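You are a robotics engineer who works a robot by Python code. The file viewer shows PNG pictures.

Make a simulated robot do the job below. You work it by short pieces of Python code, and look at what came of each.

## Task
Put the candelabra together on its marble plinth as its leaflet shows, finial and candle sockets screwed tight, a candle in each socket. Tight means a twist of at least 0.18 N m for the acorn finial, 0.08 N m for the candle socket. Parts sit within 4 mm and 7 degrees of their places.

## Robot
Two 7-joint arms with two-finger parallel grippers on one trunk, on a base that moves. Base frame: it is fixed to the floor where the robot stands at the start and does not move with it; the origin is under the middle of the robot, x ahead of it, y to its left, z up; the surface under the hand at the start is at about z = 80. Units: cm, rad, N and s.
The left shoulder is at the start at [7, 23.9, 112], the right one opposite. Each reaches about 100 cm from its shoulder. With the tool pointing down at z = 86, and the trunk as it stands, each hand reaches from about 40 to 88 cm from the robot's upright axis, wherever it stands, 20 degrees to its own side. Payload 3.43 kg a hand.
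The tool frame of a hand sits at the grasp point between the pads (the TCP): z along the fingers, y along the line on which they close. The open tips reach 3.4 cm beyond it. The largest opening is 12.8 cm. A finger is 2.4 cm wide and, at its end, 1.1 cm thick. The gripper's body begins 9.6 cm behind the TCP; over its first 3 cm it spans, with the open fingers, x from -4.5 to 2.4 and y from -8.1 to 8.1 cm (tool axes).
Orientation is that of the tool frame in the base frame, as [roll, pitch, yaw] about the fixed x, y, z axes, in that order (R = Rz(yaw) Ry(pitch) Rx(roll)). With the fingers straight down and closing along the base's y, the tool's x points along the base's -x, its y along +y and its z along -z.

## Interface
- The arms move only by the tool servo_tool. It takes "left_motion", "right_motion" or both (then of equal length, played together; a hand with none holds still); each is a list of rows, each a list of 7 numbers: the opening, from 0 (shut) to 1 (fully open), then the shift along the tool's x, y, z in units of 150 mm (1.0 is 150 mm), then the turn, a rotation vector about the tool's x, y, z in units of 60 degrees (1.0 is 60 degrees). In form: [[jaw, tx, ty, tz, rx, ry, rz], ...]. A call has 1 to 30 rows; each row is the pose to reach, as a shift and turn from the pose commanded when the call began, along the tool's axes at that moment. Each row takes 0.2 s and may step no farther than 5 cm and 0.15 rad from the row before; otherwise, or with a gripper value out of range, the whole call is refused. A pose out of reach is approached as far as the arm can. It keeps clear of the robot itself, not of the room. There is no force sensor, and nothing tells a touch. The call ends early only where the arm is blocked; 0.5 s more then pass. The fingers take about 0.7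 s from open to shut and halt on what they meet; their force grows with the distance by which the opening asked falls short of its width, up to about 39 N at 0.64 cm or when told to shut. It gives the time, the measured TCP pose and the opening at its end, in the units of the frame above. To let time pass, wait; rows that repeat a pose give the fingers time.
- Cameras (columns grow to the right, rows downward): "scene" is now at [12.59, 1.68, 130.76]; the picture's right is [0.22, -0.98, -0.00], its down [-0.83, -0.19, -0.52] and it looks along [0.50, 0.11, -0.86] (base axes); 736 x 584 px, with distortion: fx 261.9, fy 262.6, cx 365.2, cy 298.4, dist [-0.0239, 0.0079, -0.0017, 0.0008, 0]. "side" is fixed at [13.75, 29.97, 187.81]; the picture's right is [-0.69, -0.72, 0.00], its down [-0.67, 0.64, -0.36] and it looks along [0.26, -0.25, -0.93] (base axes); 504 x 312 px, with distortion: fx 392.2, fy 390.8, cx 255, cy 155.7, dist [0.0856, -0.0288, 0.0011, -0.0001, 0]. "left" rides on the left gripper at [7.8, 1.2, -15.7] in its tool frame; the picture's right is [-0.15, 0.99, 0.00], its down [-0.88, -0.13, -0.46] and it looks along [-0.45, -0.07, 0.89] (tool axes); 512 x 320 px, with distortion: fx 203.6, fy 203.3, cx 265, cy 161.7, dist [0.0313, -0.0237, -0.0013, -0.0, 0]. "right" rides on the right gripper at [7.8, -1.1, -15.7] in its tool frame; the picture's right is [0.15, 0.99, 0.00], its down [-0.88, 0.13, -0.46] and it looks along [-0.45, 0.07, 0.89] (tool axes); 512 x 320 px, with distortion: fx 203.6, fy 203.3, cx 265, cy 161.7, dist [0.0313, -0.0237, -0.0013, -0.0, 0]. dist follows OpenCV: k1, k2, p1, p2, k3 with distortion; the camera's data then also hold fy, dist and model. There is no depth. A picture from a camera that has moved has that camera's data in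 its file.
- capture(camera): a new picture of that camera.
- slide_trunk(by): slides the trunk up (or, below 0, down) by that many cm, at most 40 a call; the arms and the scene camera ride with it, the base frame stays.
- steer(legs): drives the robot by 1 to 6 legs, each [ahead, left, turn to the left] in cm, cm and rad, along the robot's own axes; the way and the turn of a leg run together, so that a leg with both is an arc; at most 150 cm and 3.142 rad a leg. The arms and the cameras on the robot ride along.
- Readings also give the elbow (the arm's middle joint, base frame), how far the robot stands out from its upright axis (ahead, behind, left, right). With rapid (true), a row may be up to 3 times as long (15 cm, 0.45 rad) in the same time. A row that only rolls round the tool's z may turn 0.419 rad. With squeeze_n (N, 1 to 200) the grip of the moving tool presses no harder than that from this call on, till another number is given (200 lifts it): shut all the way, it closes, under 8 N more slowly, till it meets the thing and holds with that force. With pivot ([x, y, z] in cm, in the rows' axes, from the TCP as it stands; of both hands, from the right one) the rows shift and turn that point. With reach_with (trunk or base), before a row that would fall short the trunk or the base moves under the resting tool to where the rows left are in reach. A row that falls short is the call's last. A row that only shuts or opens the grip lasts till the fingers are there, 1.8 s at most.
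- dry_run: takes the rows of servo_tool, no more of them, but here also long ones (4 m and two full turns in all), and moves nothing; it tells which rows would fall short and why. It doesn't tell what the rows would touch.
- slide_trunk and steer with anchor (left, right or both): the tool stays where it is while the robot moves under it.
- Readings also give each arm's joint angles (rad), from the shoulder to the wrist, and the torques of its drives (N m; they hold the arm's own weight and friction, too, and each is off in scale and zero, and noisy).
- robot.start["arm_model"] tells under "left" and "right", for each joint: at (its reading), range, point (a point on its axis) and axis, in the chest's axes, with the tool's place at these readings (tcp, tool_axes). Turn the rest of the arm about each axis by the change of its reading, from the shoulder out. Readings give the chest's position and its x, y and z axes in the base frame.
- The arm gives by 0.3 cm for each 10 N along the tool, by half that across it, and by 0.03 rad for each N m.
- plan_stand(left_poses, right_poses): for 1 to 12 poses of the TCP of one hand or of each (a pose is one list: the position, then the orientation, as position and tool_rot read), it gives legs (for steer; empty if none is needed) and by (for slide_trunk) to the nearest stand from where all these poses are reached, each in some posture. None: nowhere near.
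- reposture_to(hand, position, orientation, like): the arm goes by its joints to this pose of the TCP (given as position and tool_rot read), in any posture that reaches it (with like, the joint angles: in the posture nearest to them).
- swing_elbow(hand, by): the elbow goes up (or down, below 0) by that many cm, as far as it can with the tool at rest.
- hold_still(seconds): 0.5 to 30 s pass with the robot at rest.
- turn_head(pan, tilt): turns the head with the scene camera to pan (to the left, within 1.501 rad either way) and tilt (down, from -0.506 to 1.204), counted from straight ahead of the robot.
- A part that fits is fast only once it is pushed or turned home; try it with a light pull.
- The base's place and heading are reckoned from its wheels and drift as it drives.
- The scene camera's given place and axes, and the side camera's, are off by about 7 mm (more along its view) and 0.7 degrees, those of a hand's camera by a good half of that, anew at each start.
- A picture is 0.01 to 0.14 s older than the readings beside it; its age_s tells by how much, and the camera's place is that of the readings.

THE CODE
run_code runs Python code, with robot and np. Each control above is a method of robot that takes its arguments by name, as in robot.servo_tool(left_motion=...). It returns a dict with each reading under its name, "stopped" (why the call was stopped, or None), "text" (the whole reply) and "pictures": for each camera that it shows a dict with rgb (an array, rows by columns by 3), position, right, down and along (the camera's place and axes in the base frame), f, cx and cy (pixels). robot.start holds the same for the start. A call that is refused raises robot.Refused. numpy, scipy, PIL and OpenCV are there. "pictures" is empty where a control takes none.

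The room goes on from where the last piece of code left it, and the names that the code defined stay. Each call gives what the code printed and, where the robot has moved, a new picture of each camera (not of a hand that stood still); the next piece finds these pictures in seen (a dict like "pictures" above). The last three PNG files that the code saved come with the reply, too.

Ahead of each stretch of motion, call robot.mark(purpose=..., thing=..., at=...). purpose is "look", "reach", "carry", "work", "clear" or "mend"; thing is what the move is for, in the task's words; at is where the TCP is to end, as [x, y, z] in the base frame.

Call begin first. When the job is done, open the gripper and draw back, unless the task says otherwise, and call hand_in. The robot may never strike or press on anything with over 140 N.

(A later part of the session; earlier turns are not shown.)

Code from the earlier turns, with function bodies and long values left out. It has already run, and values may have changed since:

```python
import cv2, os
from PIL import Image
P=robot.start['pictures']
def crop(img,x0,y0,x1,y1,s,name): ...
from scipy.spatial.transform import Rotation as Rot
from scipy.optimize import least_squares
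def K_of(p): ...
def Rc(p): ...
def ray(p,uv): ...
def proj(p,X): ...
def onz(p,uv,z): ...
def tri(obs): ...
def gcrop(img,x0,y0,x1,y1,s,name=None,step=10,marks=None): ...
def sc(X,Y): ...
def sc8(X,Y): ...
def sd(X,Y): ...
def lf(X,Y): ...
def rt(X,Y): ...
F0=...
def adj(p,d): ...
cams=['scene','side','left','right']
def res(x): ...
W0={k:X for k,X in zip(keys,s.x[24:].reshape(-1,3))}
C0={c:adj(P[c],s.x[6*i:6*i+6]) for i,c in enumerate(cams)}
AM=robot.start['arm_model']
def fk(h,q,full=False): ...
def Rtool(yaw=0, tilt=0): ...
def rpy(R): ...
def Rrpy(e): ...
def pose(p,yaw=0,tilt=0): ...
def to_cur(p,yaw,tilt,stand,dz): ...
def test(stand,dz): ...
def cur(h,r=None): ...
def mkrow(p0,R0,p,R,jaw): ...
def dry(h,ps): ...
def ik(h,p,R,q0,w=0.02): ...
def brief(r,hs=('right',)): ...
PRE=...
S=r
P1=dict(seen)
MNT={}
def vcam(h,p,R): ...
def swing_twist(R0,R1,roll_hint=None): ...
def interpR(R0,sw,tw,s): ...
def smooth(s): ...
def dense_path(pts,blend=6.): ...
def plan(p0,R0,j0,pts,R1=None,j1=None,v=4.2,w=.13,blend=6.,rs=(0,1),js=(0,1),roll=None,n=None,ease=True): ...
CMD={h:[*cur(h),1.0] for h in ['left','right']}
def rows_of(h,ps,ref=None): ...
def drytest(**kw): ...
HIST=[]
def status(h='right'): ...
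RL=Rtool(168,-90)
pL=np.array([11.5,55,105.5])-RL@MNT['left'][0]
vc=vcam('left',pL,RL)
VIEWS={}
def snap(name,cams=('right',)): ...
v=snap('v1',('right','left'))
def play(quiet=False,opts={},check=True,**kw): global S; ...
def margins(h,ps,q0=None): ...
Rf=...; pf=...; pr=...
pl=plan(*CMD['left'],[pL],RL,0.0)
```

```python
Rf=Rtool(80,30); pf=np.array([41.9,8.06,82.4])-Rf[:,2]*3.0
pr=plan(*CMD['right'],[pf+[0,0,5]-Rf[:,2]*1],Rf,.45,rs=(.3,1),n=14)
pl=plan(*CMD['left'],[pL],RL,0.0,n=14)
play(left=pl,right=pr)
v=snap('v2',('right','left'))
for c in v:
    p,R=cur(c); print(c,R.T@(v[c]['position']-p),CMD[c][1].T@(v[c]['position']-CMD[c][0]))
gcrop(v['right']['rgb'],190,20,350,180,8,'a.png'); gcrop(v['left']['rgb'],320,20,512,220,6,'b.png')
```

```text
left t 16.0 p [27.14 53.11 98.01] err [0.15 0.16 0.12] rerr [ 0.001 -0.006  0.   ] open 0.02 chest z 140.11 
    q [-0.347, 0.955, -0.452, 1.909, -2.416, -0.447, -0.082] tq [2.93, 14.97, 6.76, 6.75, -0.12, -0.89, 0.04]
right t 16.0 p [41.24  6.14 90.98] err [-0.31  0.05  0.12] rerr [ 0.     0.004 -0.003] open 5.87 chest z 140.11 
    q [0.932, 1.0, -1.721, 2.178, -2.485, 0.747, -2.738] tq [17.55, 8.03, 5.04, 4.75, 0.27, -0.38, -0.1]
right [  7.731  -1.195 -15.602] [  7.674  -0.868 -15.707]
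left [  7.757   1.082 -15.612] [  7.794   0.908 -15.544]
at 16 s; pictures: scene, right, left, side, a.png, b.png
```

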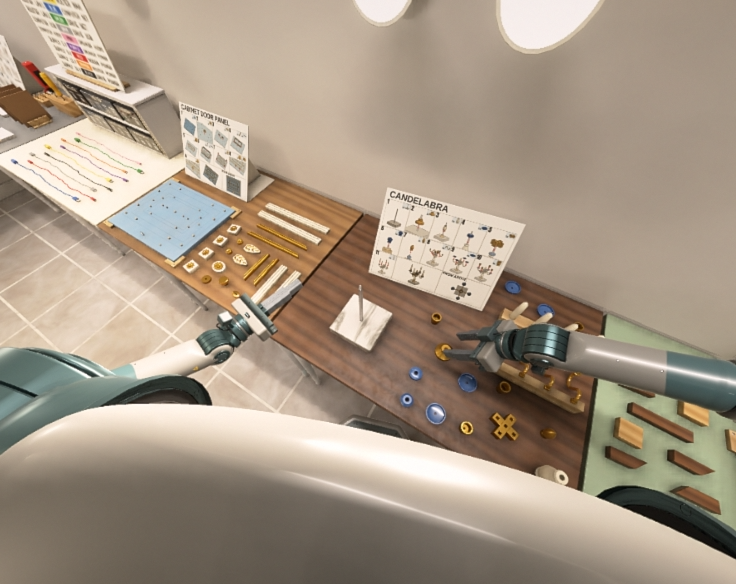

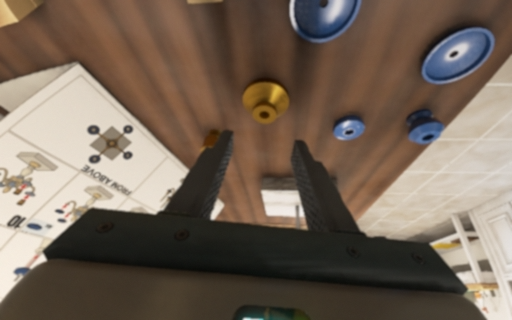

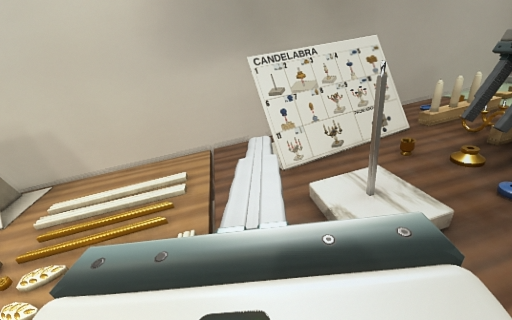

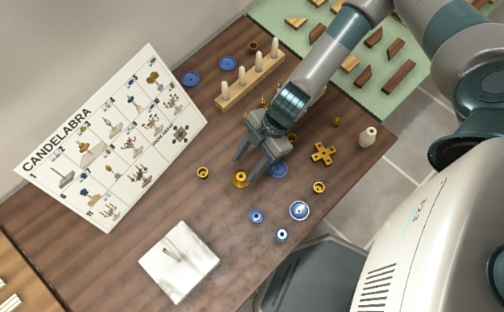

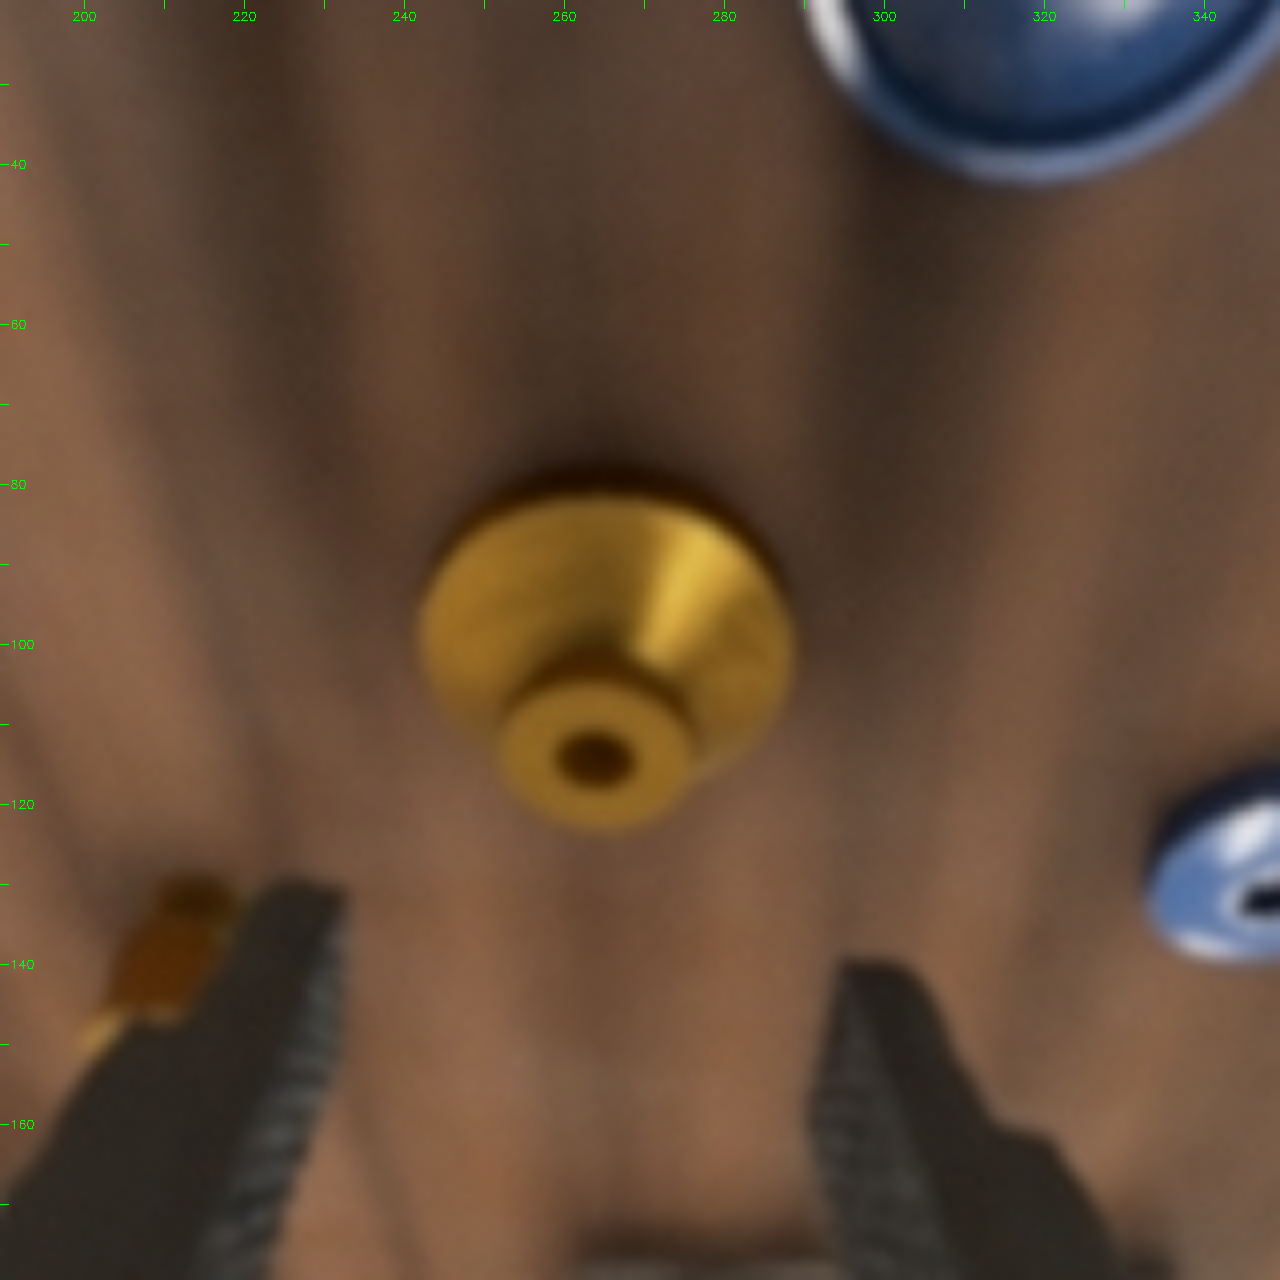

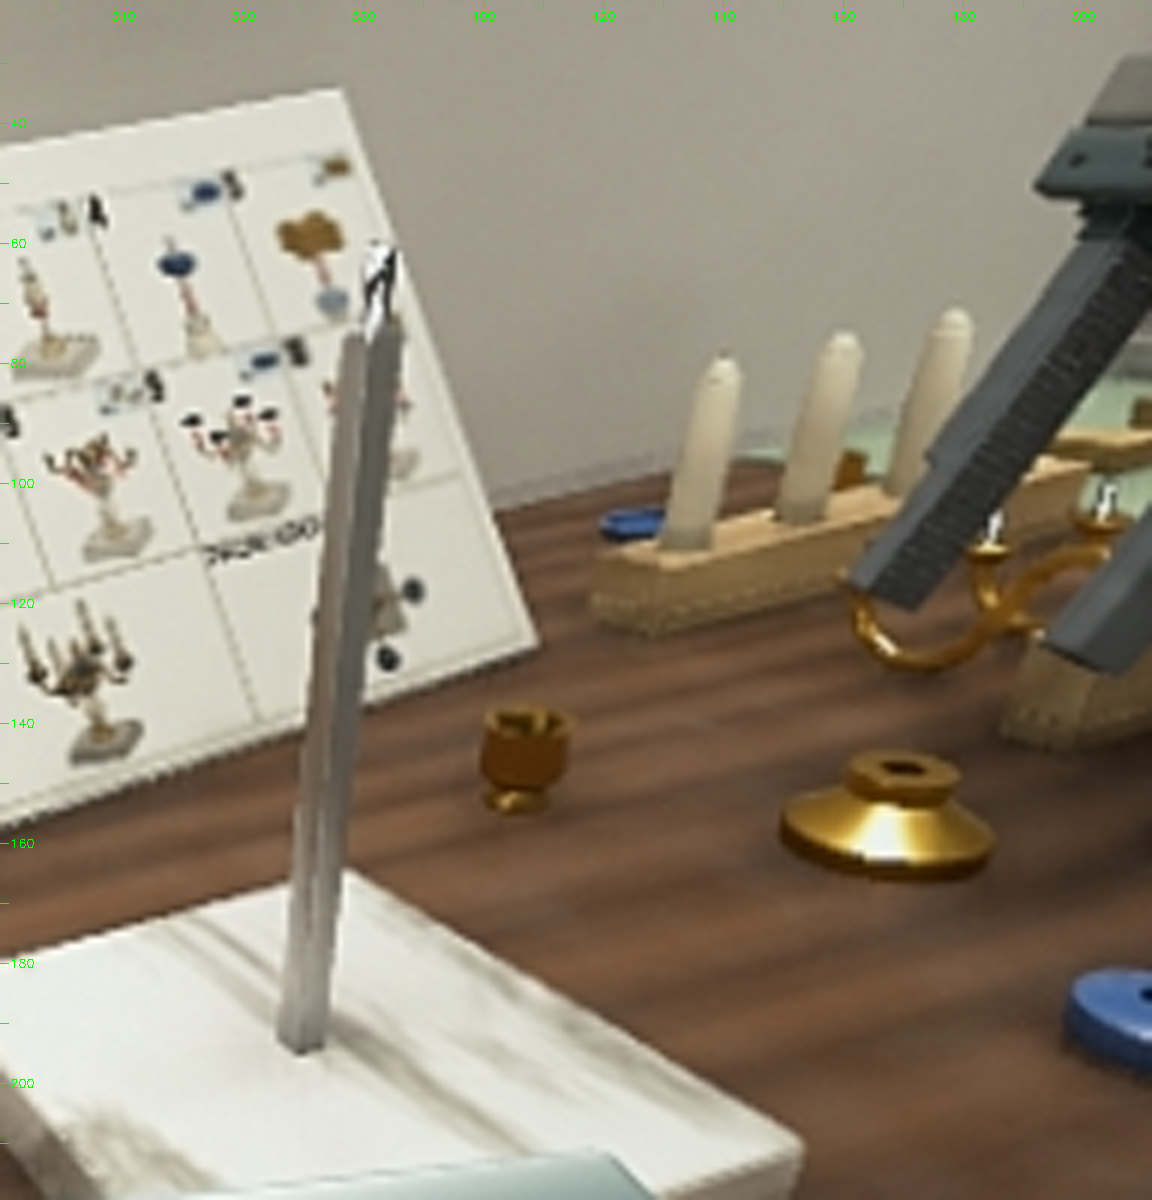

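```python
for c in P:
    pic=dict(P[c]); pic['cam']=c; pic['pre']=True
    if c in CMD: pic['tcp']=cur(c,robot.start)
    VIEWS['s0_'+(c[0] if c!='side' else 'd')]=pic
for c in PRE:
    pic=dict(PRE[c]); pic['cam']=c; pic['pre']=True; VIEWS['s1_'+c[0]]=pic
pic=dict(P1['scene']); pic['cam']='scene'; VIEWS['v0_s']=pic
def blob(img,uv,rad,ch=None,it=4):
    I=img.astype(float); I=I[...,ch] if ch is not None else I.mean(2)
    u,v=uv
    if not(rad+2<u<I.shape[1]-rad-3 and rad+2<v<I.shape[0]-rad-3): return None
    ys,xs=np.mgrid[0:I.shape[0],0:I.shape[1]]
    # start at the darkest smoothed spot nearby
    G=cv2.GaussianBlur(I,(0,0),max(.7,rad*.3)); m=(xs-u)**2+(ys-v)**2<max(2.5,rad*.7)**2
    k=np.argmin(np.where(m,G,1e9)); v,u=np.unravel_index(k,I.shape); u=float(u);v=float(v)
    for _ in range(it):
        d=np.hypot(xs-u,ys-v); ring=(d>rad*.85)&(d<rad*1.15+.5); ins=d<rad*.95
        bg=np.percentile(I[ring],30); mn=I[ins].min()
        if bg-mn<8: return None
        w=np.clip(((bg-I)/(bg-mn)-.25)/.5,0,1)*ins
        u=(w*xs).sum()/w.sum(); v=(w*ys).sum()/w.sum()
    return np.array([u,v])
def montage(items,name,half=12,s=6,cols=10):
    tiles=[]
    for lab,img,uv,marks in items:
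        u,v=int(round(uv[0])),int(round(uv[1]))
        pad=cv2.copyMakeBorder(img,half,half,half,half,cv2.BORDER_CONSTANT)
        c=pad[v:v+2*half+1,u:u+2*half+1]
        if c.shape[:2]!=(2*half+1,2*half+1): c=np.zeros((2*half+1,2*half+1,3),np.uint8)
        c=cv2.resize(c,None,fx=s,fy=s,interpolation=cv2.INTER_CUBIC).copy()
        for m,col in marks:
            for mm in np.atleast_2d(m):
                cv2.circle(c,(int(round((mm[0]-u+half+.5)*s-.5)),int(round((mm[1]-v+half+.5)*s-.5))),1,col,-1)
        cv2.putText(c,lab,(2,11),cv2.FONT_HERSHEY_SIMPLEX,.38,(0,255,0),1); tiles.append(c)
    while len(tiles)%cols: tiles.append(np.zeros_like(tiles[0]))
    Image.fromarray(np.vstack([np.hstack(tiles[i:i+cols]) for i in range(0,len(tiles),cols)])).save(name)
HOLES={'foot':(1.1,0),'pan1':(.8,2),'pan2':(.8,2),'pan3':(.8,2),'pan4':(.8,2),'bead':(1.1,2),'ball':(1.1,2),'hub':(.9,0),'vase':(1.1,None)}
OBS={}
items=[]
for k,(rr,ch) in HOLES.items():
    for vn,pic in VIEWS.items():
        q=C0[pic['cam']] if vn.startswith('s0') else pic
        X=W0[k]; zc=(X-q['position'])@Rc(q)[:,2]
        if zc<3: continue
        uv=proj(q,X)
        if np.linalg.norm(X-q['position'])/zc>1.9: continue
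        b=blob(pic['rgb'],uv,max(2.6,rr*pic['f']/zc),ch)
        if b is None: continue
        OBS[(k,vn)]=b; items.append((k+' '+vn,pic['rgb'],b,[(uv,(255,0,0)),(b,(0,255,0))]))
print(len(items)); montage(items,'a.png',half=11,s=6,cols=11)
```

```text
76
at 16 s; pictures: a.png
```

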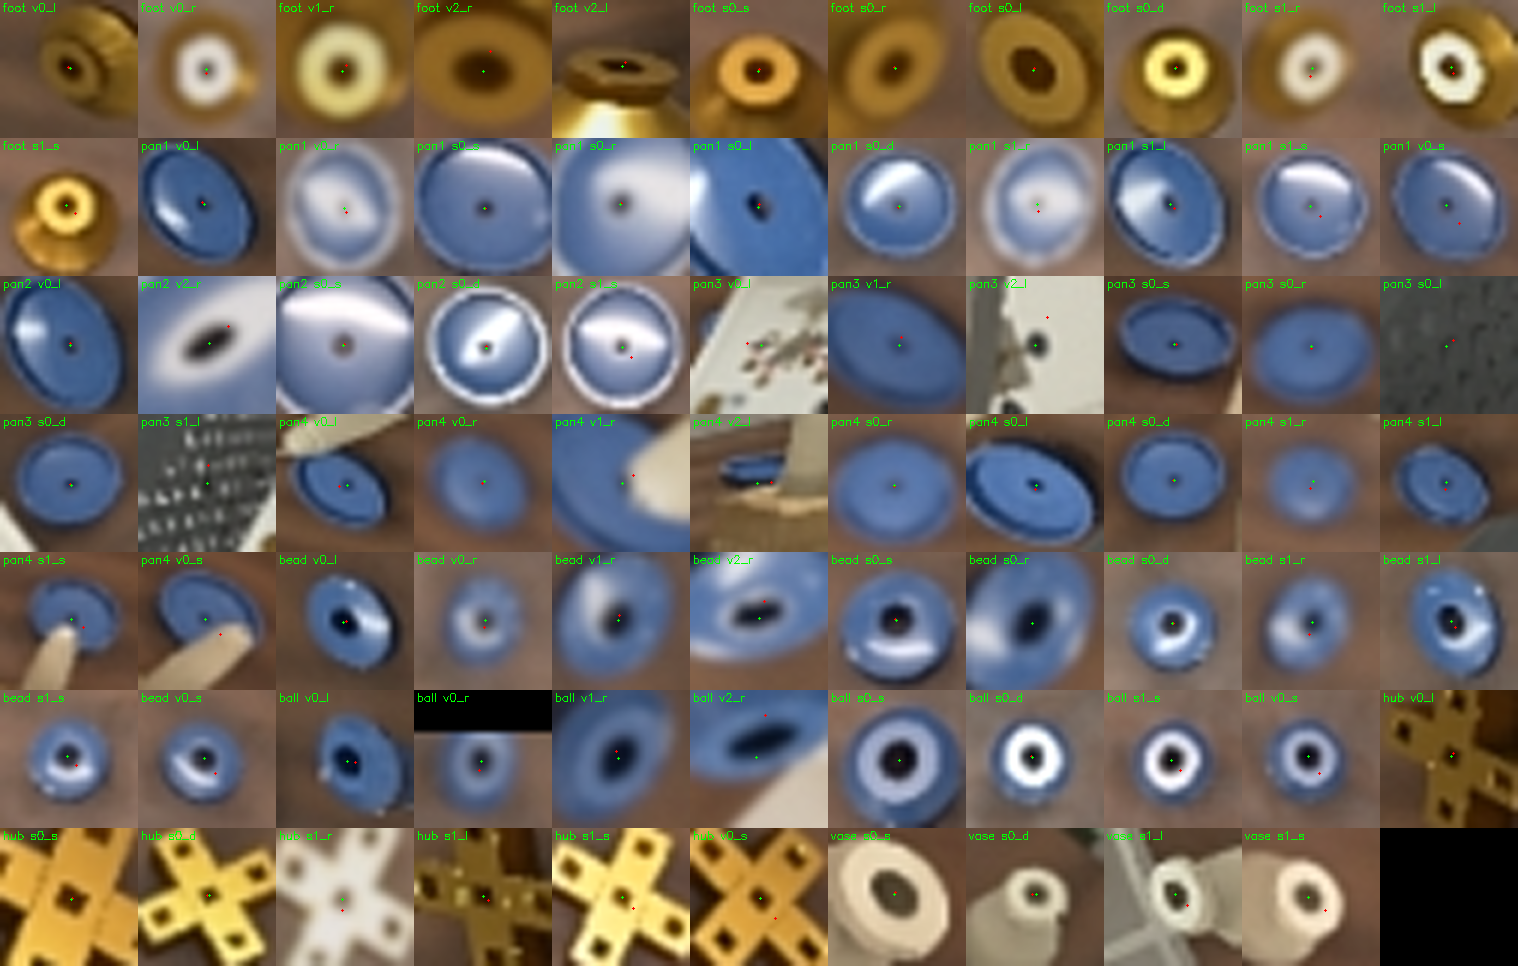

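```python
for k in [('pan3','v0_l'),('pan3','v2_l'),('pan3','s0_l'),('pan3','s1_l'),('pan4','v1_r'),('pan4','v2_l'),('pan1','v0_r'),('pan1','s1_r')]: OBS.pop(k,None)
OBS[('ball','v2_r')]+=[1.0,-2.7]; OBS[('bead','v2_r')]+=[-.4,-.9]
def cp(x0,y0,s,X,Y): return np.array([x0+(X+.5)/s-.5,y0+(Y+.5)/s-.5])
def addobs(vn,x0,y0,s,**kw):
    for k,(X,Y) in kw.items(): OBS[(k,vn)]=cp(x0,y0,s,X,Y)
for k,o in F0.items():
    if k in HOLES: continue
    for c,uv in o: OBS[(k,'s0_'+(c[0] if c!='side' else 'd'))]=np.array(uv)
addobs('v2_l',320,20,6,pl_fr=(349,869),pl_nr=(803,1141),rodbase=(302,1044),rodtop=(381,243),leaf_r=(540,645),leaf_tr=(343,88),sockA=(528,720))
addobs('v1_l',256,0,5,pl_fl=(418,486),pl_fr=(576,95),pl_nr=(1058,58),pl_nl=(818,558),rodbase=(683,303),leaf_l=(239,490))
addobs('v1_r',0,0,3,pl_fr=(908,407),pl_nr=(1073,312),pl_nl=(1123,425),rodbase=(1019,417),leaf_r=(547,291),leaf_l=(879,531),sockA=(764,341))
addobs('v0_l',0,0,5,pl_nr=(860,260),pl_nl=(1122,310),pl_fl=(1106,564),pl_fr=(869,522),rodtop=(850,483),rodbase=(988,424),leaf_r=(530,703),leaf_l=(1121,726),leaf_tr=(300,1123),leaf_tl=(1053,1143),sockA=(664,580),sockB=(210,337),sockC=(242,48))
addobs('s1_l',120,0,5,pl_fr=(653,283),pl_fl=(912,232),leaf_r=(353,641),leaf_l=(947,445),leaf_tr=(326,1050),sockA=(466,437))
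addobs('s0_d',5,40,6,leaf_tl=(47,782),leaf_l=(616,1164),leaf_r=(1218,494))
addobs('s0_s',165,210,8,pl_nl=(195,851),rodbase=(575,657))
def fproj(p,pos,R,X):
    Xc=(np.atleast_2d(X)-pos)@R; x=Xc[:,0]/Xc[:,2];y=Xc[:,1]/Xc[:,2];r2=x*x+y*y;k1,k2,p1,p2,k3=p['dist']
    f=1+k1*r2+k2*r2*r2
    return np.c_[p['f']*(x*f+2*p1*x*y+p2*(r2+2*x*x))+p['cx'],p['fy']*(y*f+p1*(r2+2*y*y)+2*p2*x*y)+p['cy']]
CAL={c:np.zeros(6) for c in cams}; W={}; VD={}
def rv(v): return cv2.Rodrigues(np.asarray(v,float))[0]
def campose(pic,cal,dv=None,drift=None):
    R=Rc(pic); pos=np.array(pic['position'])+R@cal[:3]; R=R@rv(cal[3:])
    if dv is not None: pos=pos+dv[:3]; R=rv(dv[3:])@R
    if pic.get('pre') and drift is not None and pic['cam']!='side':
        Rz=rv([0,0,drift[2]]); pos=Rz@pos+[drift[0],drift[1],0]; R=Rz@R
    return pos,R
def BA(sp=.05,sr=.001,spx=.3,show=True):
    global DRIFT
    ks=[k for k in dict.fromkeys(k for k,_ in OBS) if sum(kk==k for kk,_ in OBS)>1]
    vs=list(dict.fromkeys(v for k,v in OBS if k in ks))
    Xi=np.array([W[k] if k in W else tri([(VIEWS[v],uv) for (kk,v),uv in OBS.items() if kk==k])[0] for k in ks])
    by={v:([ks.index(k) for (k,vv) in OBS if vv==v and k in ks],np.array([uv for (k,vv),uv in OBS.items() if vv==v and k in ks])) for v in vs}
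    n0=27+6*len(vs)
    def f(x):
        r=[];cal={c:x[6*i:6*i+6] for i,c in enumerate(cams)}
        for i,c in enumerate(cams):
            s=1 if i<2 else .55; r+=[cal[c][:3]/(np.array([.4,.4,.7])*s),cal[c][3:]/(.008*s)]
        r.append(x[24:27]/[.3,.3,.005]); Xs=x[n0:].reshape(-1,3); o=[]
        for i,v in enumerate(vs):
            dv=x[27+6*i:33+6*i]; r+=[dv[:3]/sp,dv[3:]/sr]; pic=VIEWS[v]
            e=((fproj(pic,*campose(pic,cal[pic['cam']],dv,x[24:27]),Xs[by[v][0]])-by[v][1])/spx).ravel()
            o.append(np.sign(e)*np.sqrt(8*(np.sqrt(1+e*e/4)-1)))
        return np.concatenate(r+o)
    x0=np.r_[np.concatenate([CAL[c] for c in cams]),np.zeros(3),np.concatenate([VD.get(v,np.zeros(6)) for v in vs]),Xi.ravel()]
    s=least_squares(f,x0,x_scale='jac'); x=s.x; sig=np.sqrt(np.diag(np.linalg.inv(s.jac.T@s.jac)))
    for i,c in enumerate(cams):
        CAL[c]=x[6*i:6*i+6]
        if show: print(c,CAL[c][:3],CAL[c][3:].round(4),'+-',sig[6*i:6*i+3],sig[6*i+3:6*i+6].round(4))
    DRIFT=x[24:27]
    for i,v in enumerate(vs): VD[v]=x[27+6*i:33+6*i]
    for k,X,sg in zip(ks,x[n0:].reshape(-1,3),sig[n0:].reshape(-1,3)):
        W[k]=X
        if show is True or (show and k in show): print(k,X.round(2),sg.round(2))
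    print('drift',DRIFT,'cost',2*s.cost,'dof',len(s.fun)-len(x))
    for (k,v),uv in OBS.items():
        if k in ks:
            e=proj(cv_(v),W[k])-uv
            if np.linalg.norm(e)>1.1: print('  resid',k,v,e.round(1))
def cv_(v):
    pic=VIEWS[v] if isinstance(v,str) else v
    pos,R=campose(pic,CAL[pic['cam']],VD.get(v) if isinstance(v,str) else None,DRIFT)
    q=dict(pic); q['position']=pos; q['right'],q['down'],q['along']=R.T; return q
BA()
for v in VD: print(v,VD[v][:3].round(2),VD[v][3:].round(4))
```

```text
scene [ 0.37  -0.177 -0.256] [-0.007 -0.002  0.008] +- [0.128 0.13  0.158] [0.002 0.002 0.002]
side [-0.306 -0.201  0.148] [ 0.     0.006 -0.002] +- [0.227 0.222 0.186] [0.002 0.002 0.002]
left [ 0.49  -0.311  0.02 ] [-0.006 -0.005  0.003] +- [0.063 0.066 0.12 ] [0.001 0.001 0.002]
right [ 0.325 -0.21   0.111] [-0.004 -0.002  0.005] +- [0.089 0.104 0.142] [0.002 0.002 0.002]
foot [41.73  8.4  82.91] [0.07 0.09 0.11]
pan1 [36.61 -1.28 80.38] [0.08 0.11 0.12]
pan2 [23.85  3.07 80.39] [0.09 0.11 0.12]
pan3 [77.05 -2.63 80.32] [0.18 0.11 0.2 ]
pan4 [ 73.33 -15.03  80.35] [0.12 0.13 0.15]
bead [30.8  12.81 81.53] [0.08 0.09 0.11]
ball [22.35 11.55 83.35] [0.08 0.1  0.11]
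hub [ 30.6  -13.85  82.46] [0.1  0.13 0.15]
vase [ 25.15 -26.14  87.78] [0.11 0.16 0.19]
sockA [49.9  15.42 83.28] [0.08 0.08 0.11]
sockB [ 40.08 -10.15  83.41] [0.09 0.12 0.13]
sockC [24.51 -5.04 83.35] [0.1  0.13 0.17]
sockD [ 71.26 -24.45  83.17] [0.14 0.15 0.17]
finial [ 35.14 -24.76  84.01] [0.2  0.27 0.44]
stud1 [54.56 -5.55 85.16] [0.1  0.11 0.13]
stud2 [ 54.74 -12.54  85.11] [0.1  0.12 0.14]
stud3 [ 54.98 -19.5   85.12] [0.11 0.13 0.15]
stud4 [ 55.19 -26.45  85.18] [0.14 0.15 0.21]
cand1 [62.98 -5.25 92.43] [0.11 0.1  0.12]
cand2 [ 63.31 -12.33  92.34] [0.11 0.11 0.13]
cand3 [ 63.51 -19.35  92.38] [0.12 0.13 0.14]
pl_fl [43.06 43.01 83.16] [0.08 0.07 0.12]
pl_fr [43.44 28.24 83.28] [0.07 0.07 0.1 ]
pl_nr [28.71 27.77 83.16] [0.07 0.08 0.1 ]
rodtop [ 35.95  35.29 103.2 ] [0.08 0.06 0.09]
leaf_r [61.98  3.36 80.43] [0.1  0.1  0.13]
leaf_l [55.   44.84 80.51] [0.09 0.07 0.12]
rackA_fl [46.16 -2.83 84.23] [0.09 0.11 0.13]
rackC_fl [64.86 -2.21 83.6 ] [0.11 0.11 0.13]
rodbase [35.83 35.37 83.41] [0.08 0.07 0.1 ]
leaf_tr [ 76.73   5.95 106.46] [0.15 0.14 0.16]
pl_nl [28.2  42.48 83.27] [0.08 0.08 0.12]
leaf_tl [ 70.23  47.4  106.1 ] [0.26 0.08 0.29]
drift [-0.046 -0.067  0.002] cost 202.63436192371736 dof 259
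v0_l [-0.01  0.04  0.  ] [ 0.001 -0.    -0.001]
v0_r [ 0.02 -0.   -0.  ] [-0.    -0.001  0.   ]
v1_r [-0.03 -0.01 -0.02] [0.    0.001 0.001]
v2_r [ 0.01 -0.   -0.01] [-0.  0. -0.]
v2_l [ 0.   -0.02  0.  ] [-0.001 -0.     0.001]
s0_s [ 0.01  0.01 -0.01] [0.001 0.    0.   ]
s0_r [-0.    0.02  0.02] [-0.  0. -0.]
s0_l [-0.04 -0.02  0.02] [-0.  0. -0.]
s0_d [0.01 0.   0.  ] [-0.  0. -0.]
s1_r [ 0.02 -0.01 -0.  ] [-0.    -0.001 -0.   ]
s1_l [ 0.01  0.   -0.01] [ 0.    -0.001  0.   ]
s1_s [ 0.01 -0.01  0.01] [-0. -0. -0.]
v0_s [-0.   -0.01  0.01] [-0.001 -0.    -0.   ]
v1_l [ 0.02  0.01 -0.  ] [ 0. -0.  0.]
at 16 s; pictures: none, as the robot has not moved
```

```python
def upd_mnt():
    for h in ['left','right']:
        a=[];b=[]
        for v,pic in VIEWS.items():
            if pic['cam']==h and 'tcp' in pic:
                p,R=pic['tcp']; a.append(R.T@(np.array(pic['position'])-p)); b.append(R.T@Rc(pic))
        MNT[h]=(np.mean(a,0),Rot.from_matrix(b).mean().as_matrix()); print(h,MNT[h][0],np.std(a,0),len(a))
upd_mnt()
def toolcam(h):
    q={k:v for k,v in P[h].items() if k!='rgb'}
    t,R=MNT[h]; q['position']=t+R@CAL[h][:3]; q['right'],q['down'],q['along']=(R@rv(CAL[h][3:])).T; return q
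def campose_tcp(pic):
    "TCP pose as the camera's own pose gives it"
    t,R=MNT[pic['cam']]; Rt=Rc(pic)@R.T; return np.array(pic['position'])-Rt@t,Rt
def tips(op,z=3.4,hw=1.2): return np.array([[x,s*op/2,z] for s in(-1,1) for x in(hw,-hw)])
tc=toolcam('right'); print(tc['position'])
print(proj(tc,tips(5.87)))
def circ(c,r,n=48,R=np.eye(3)):
    a=np.linspace(0,2*np.pi,n,endpoint=False); return np.array(c)+(np.c_[r*np.cos(a),r*np.sin(a),0*a])@R.T
def lathe(c,prof,n=48,R=np.eye(3)): return np.vstack([circ(np.array(c)+R[:,2]*z,r,n,R) for r,z in prof])
prof=[(2.7,-2.8),(2.7,-2.3),(1.35,0),(1.35,-.6),(.55,0)]
M=lathe(W['foot'],prof)
gcrop(VIEWS['v2_r']['rgb'],215,65,315,170,10,'a.png',marks=np.vstack([proj(cv_('v2_r'),M),proj(tc,tips(5.87))]))
gcrop(VIEWS['v2_l']['rgb'],440,110,512,175,14,'b.png',marks=np.vstack([proj(cv_('v2_l'),M),proj(cv_('v2_l'),cur('right')[0]+tips(5.87)@cur('right')[1].T)]))
```

```text
left [  7.675   1.168 -15.586] [0.066 0.068 0.051] 4
right [  7.712  -1.158 -15.639] [0.03  0.085 0.056] 4
[  7.894  -0.857 -15.445]
[[233.444 130.281]
 [231.791 152.679]
 [293.207 138.364]
 [288.453 159.913]]
at 16 s; pictures: a.png, b.png
```

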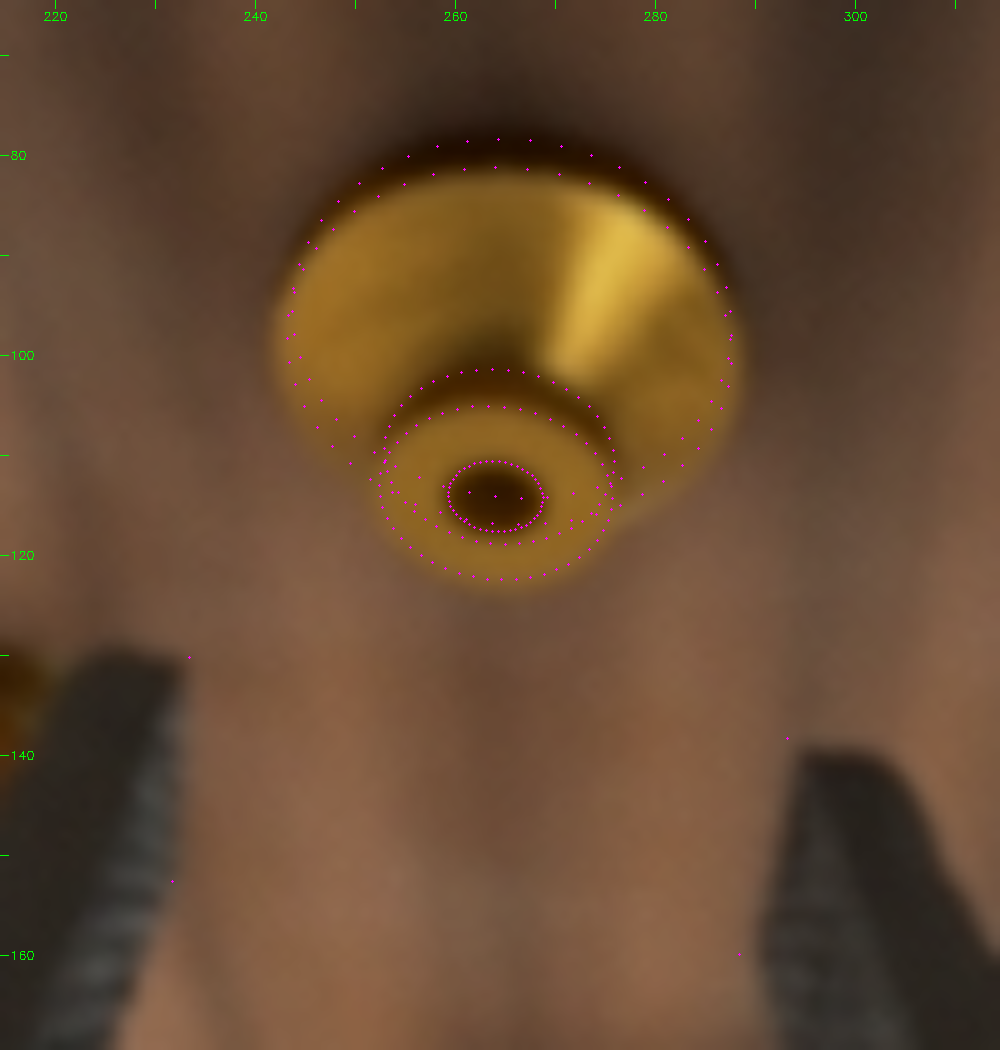

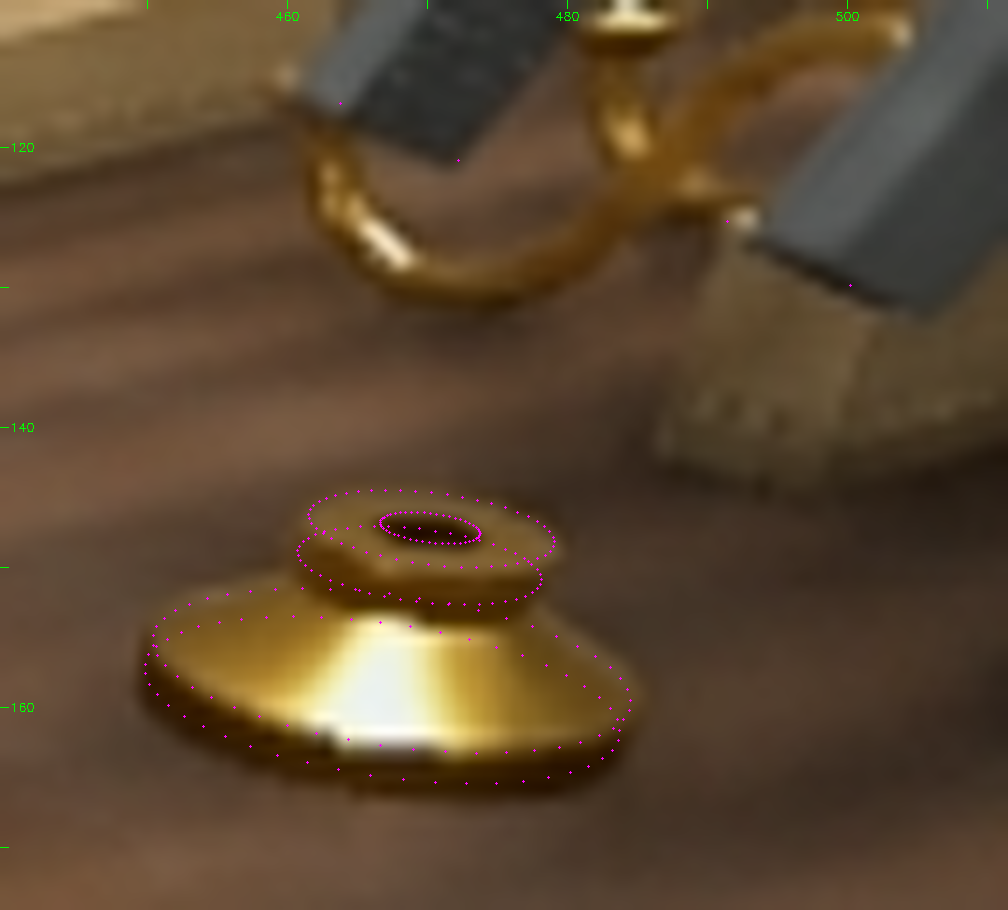

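```python
def est(pic,wc=.6):
    p1,R1=campose_tcp(pic); p2,R2=pic['tcp']
    return wc*p1+(1-wc)*p2,Rot.from_matrix([R1,R2]).mean([wc,1-wc]).as_matrix()
def sync(pic):
    h=pic['cam']; p,R=est(pic); print('sync',h,(p-CMD[h][0]).round(2),Rot.from_matrix(R@CMD[h][1].T).as_rotvec().round(4)); CMD[h][0]=p;CMD[h][1]=R
sync(VIEWS['v2_r']); sync(VIEWS['v2_l'])
def go(pts,R=None,j=None,h='right',opts={},quiet=False,check=True,**kw):
    ps=plan(*CMD[h],pts,R,j,**kw); return play(opts=opts,quiet=quiet,check=check,**{h:ps})
def jaw(j,h='right',n=1,**opts):
    return play(opts=opts,check=False,**{h:[(CMD[h][0],CMD[h][1],j)]*n})
pg=W['foot']-Rf@np.array([.075,0,2.84]); print(pg)
robot.mark(purpose='reach',thing='brass foot',at=list(map(float,pg)))
go([pg+[0,0,2.5],pg],Rf,4.4/12.8,v=2.0,blend=2)
jaw(0,squeeze_n=15)
v=snap('g_foot',('right','left'))
print(est(v['right'])[0]-pg)
gcrop(v['right']['rgb'],215,85,315,190,10,'a.png',marks=proj(cv_(v['right']),M))
gcrop(v['left']['rgb'],440,110,512,175,14,'b.png',marks=proj(cv_('v2_l'),M))
```

```text
sync right [-0.3   0.04  0.08] [-0.001  0.004 -0.003]
sync left [0.13 0.21 0.15] [ 0.001 -0.004 -0.   ]
[41.497  7.061 85.41 ]
right t 17.7 p [41.53  6.99 85.29] err [ 0.03 -0.07 -0.12] rerr [0.006 0.    0.   ] open 4.44 chest z 139.98 
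    q [0.866, 0.93, -1.749, 2.039, -2.569, 0.656, -2.721] tq [17.05, 8.14, 5.25, 5.05, 0.09, -0.42, -0.14]
right t 18.9 p [41.5   6.99 85.34] err [ 0.   -0.07 -0.07] rerr [ 0.001 -0.001 -0.002] open 2.94 chest z 139.98 
    q [0.867, 0.929, -1.749, 2.04, -2.567, 0.661, -2.721] tq [17.81, 7.68, 4.89, 5.31, 0.24, -0.29, -0.02]
[ 0.058 -0.11  -0.178]
at 19 s; pictures: scene, right, side, a.png, b.png
```

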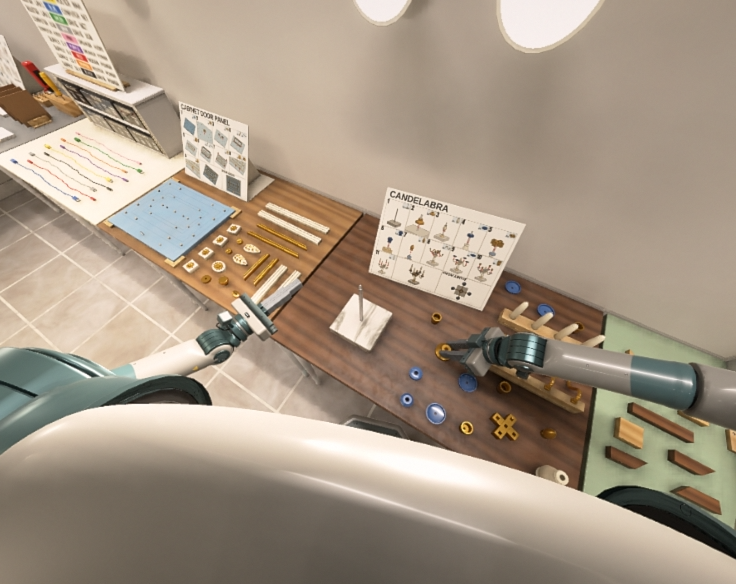

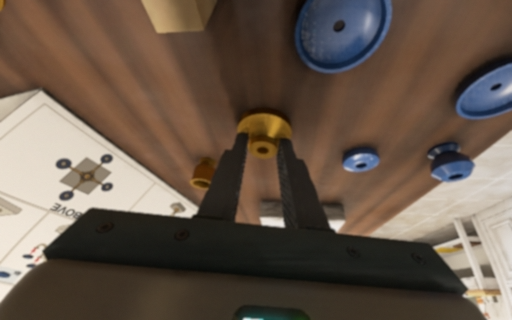

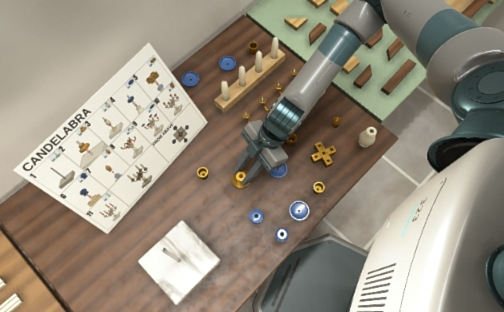

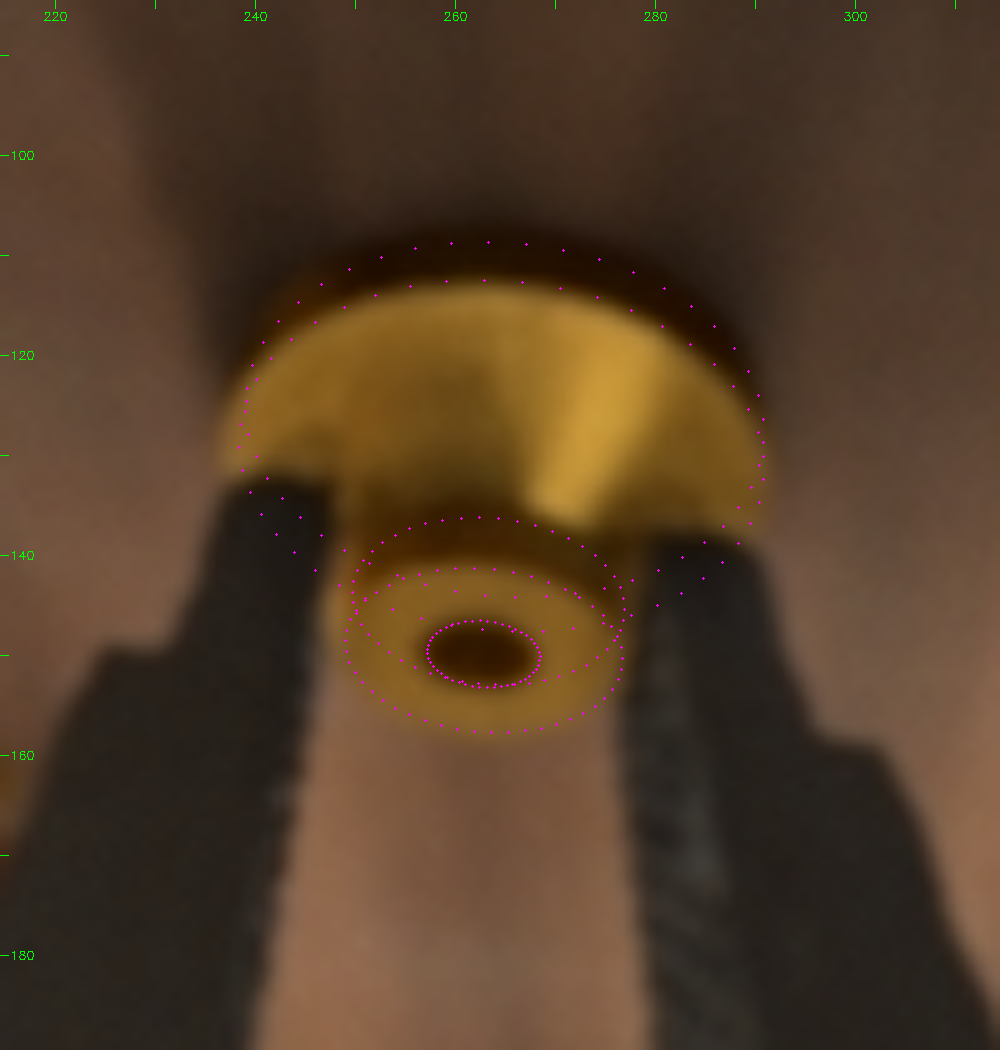

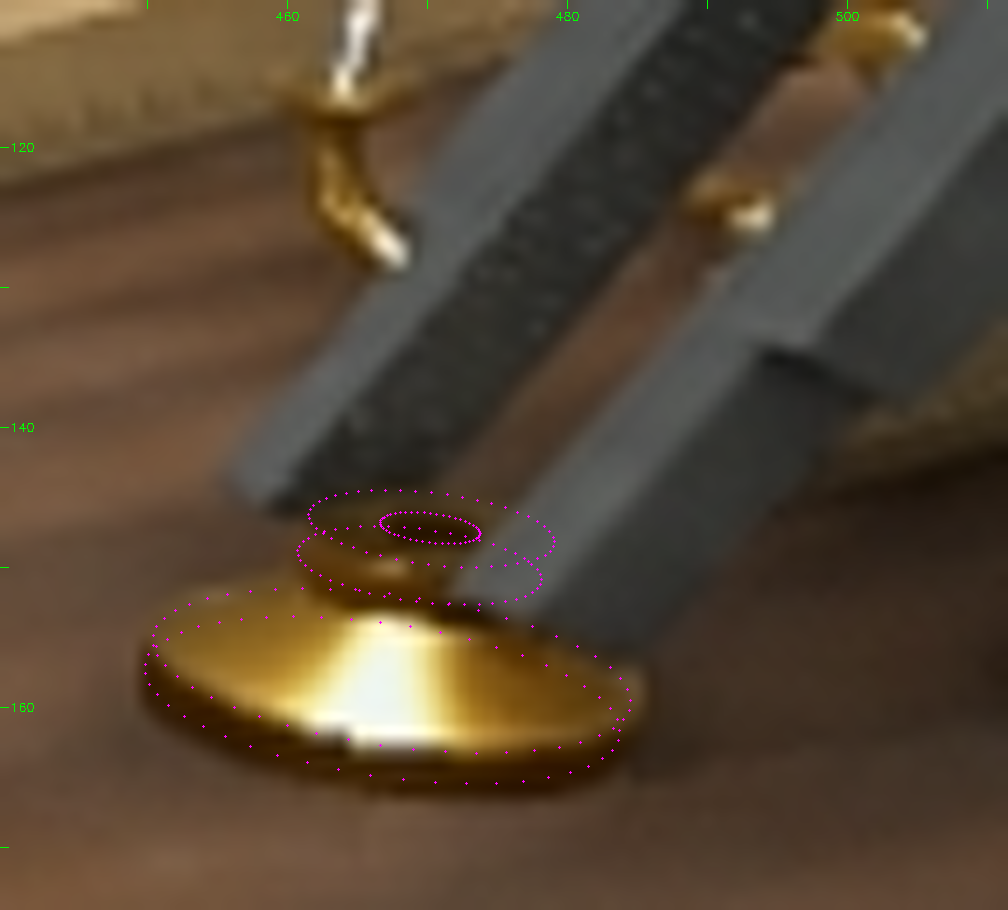

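```python
def held_from(pic,Xw,uv=None):
    "tool-frame place of a point seen at uv, at the height that it had on the table"
    p,R=est(pic); Xt=R.T@(Xw-p)
    if uv is not None:
        o,d=ray(toolcam('right'),uv); up=R.T@np.array([0,0,1.]); Xt2=o+d*((Xt-o)@up)/(d@up); print('held',Xt,'->',Xt2); return Xt2
    return Xt
uv=blob(v['right']['rgb'],(262.5,150),9,0); print(uv)
hf=held_from(v['right'],W['foot'],uv)
ROD=np.array([35.9,35.32,103.2])
pt=ROD+[0,0,2.2+2.9]-Rf@hf
robot.mark(purpose='carry',thing='brass foot',at=list(map(float,ROD*[1,1,0]+[0,0,86.1]-Rf@hf)))
p0=CMD['right'][0]
go([p0+[0,0,9],np.r_[pt[0]+1.5,pt[1]-11,pt[2]+1],pt],v=3.8,blend=7)
v=snap('h_foot',('right','left'))
FP=[(2.8,-2.9),(2.8,-2.35),(1.45,0),(.57,0)]
def show2(name,Mw,extra=None,hr=55,hl=40):
    for c,f,hh in [('right','a.png',hr),('left','b.png',hl)]:
        vn=name+'_'+c[0]; q=cv_(vn) if c=='right' else LCAM
        uv=proj(q,Mw); m=np.vstack([uv]+([np.atleast_2d(proj(q,extra))] if extra is not None else [])); cc=(m.min(0)+m.max(0))/2
        gcrop(VIEWS[vn]['rgb'],cc[0]-hh,cc[1]-hh,cc[0]+hh,cc[1]+hh,int(560/hh),f,marks=m)
LCAM=cv_('v2_l')
p,R=est(v['right']); print(p+R@hf)
show2('h_foot',lathe(p+R@hf,FP),lathe(ROD,[(.3,0),(.3,-1.4)],16))
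print(blob(v['right']['rgb'],uv,9,0))
```

```text
[262.308 149.806]
held [-0.091  0.078  2.735] -> [-0.171  0.064  2.781]
right t 22.3 p [ 35.47  33.46 110.78] err [-0.23 -0.33  0.16] rerr [-0.001  0.001 -0.004] open 2.93 chest z 139.98 
    q [1.297, 0.316, -1.545, 2.175, -2.203, 1.304, -2.307] tq [26.45, -1.88, 8.8, 1.98, -0.45, -0.7, -0.15]
[ 35.793  35.045 108.41 ]
[262.045 149.498]
at 22 s; pictures: scene, right, left, side, a.png, b.png
```

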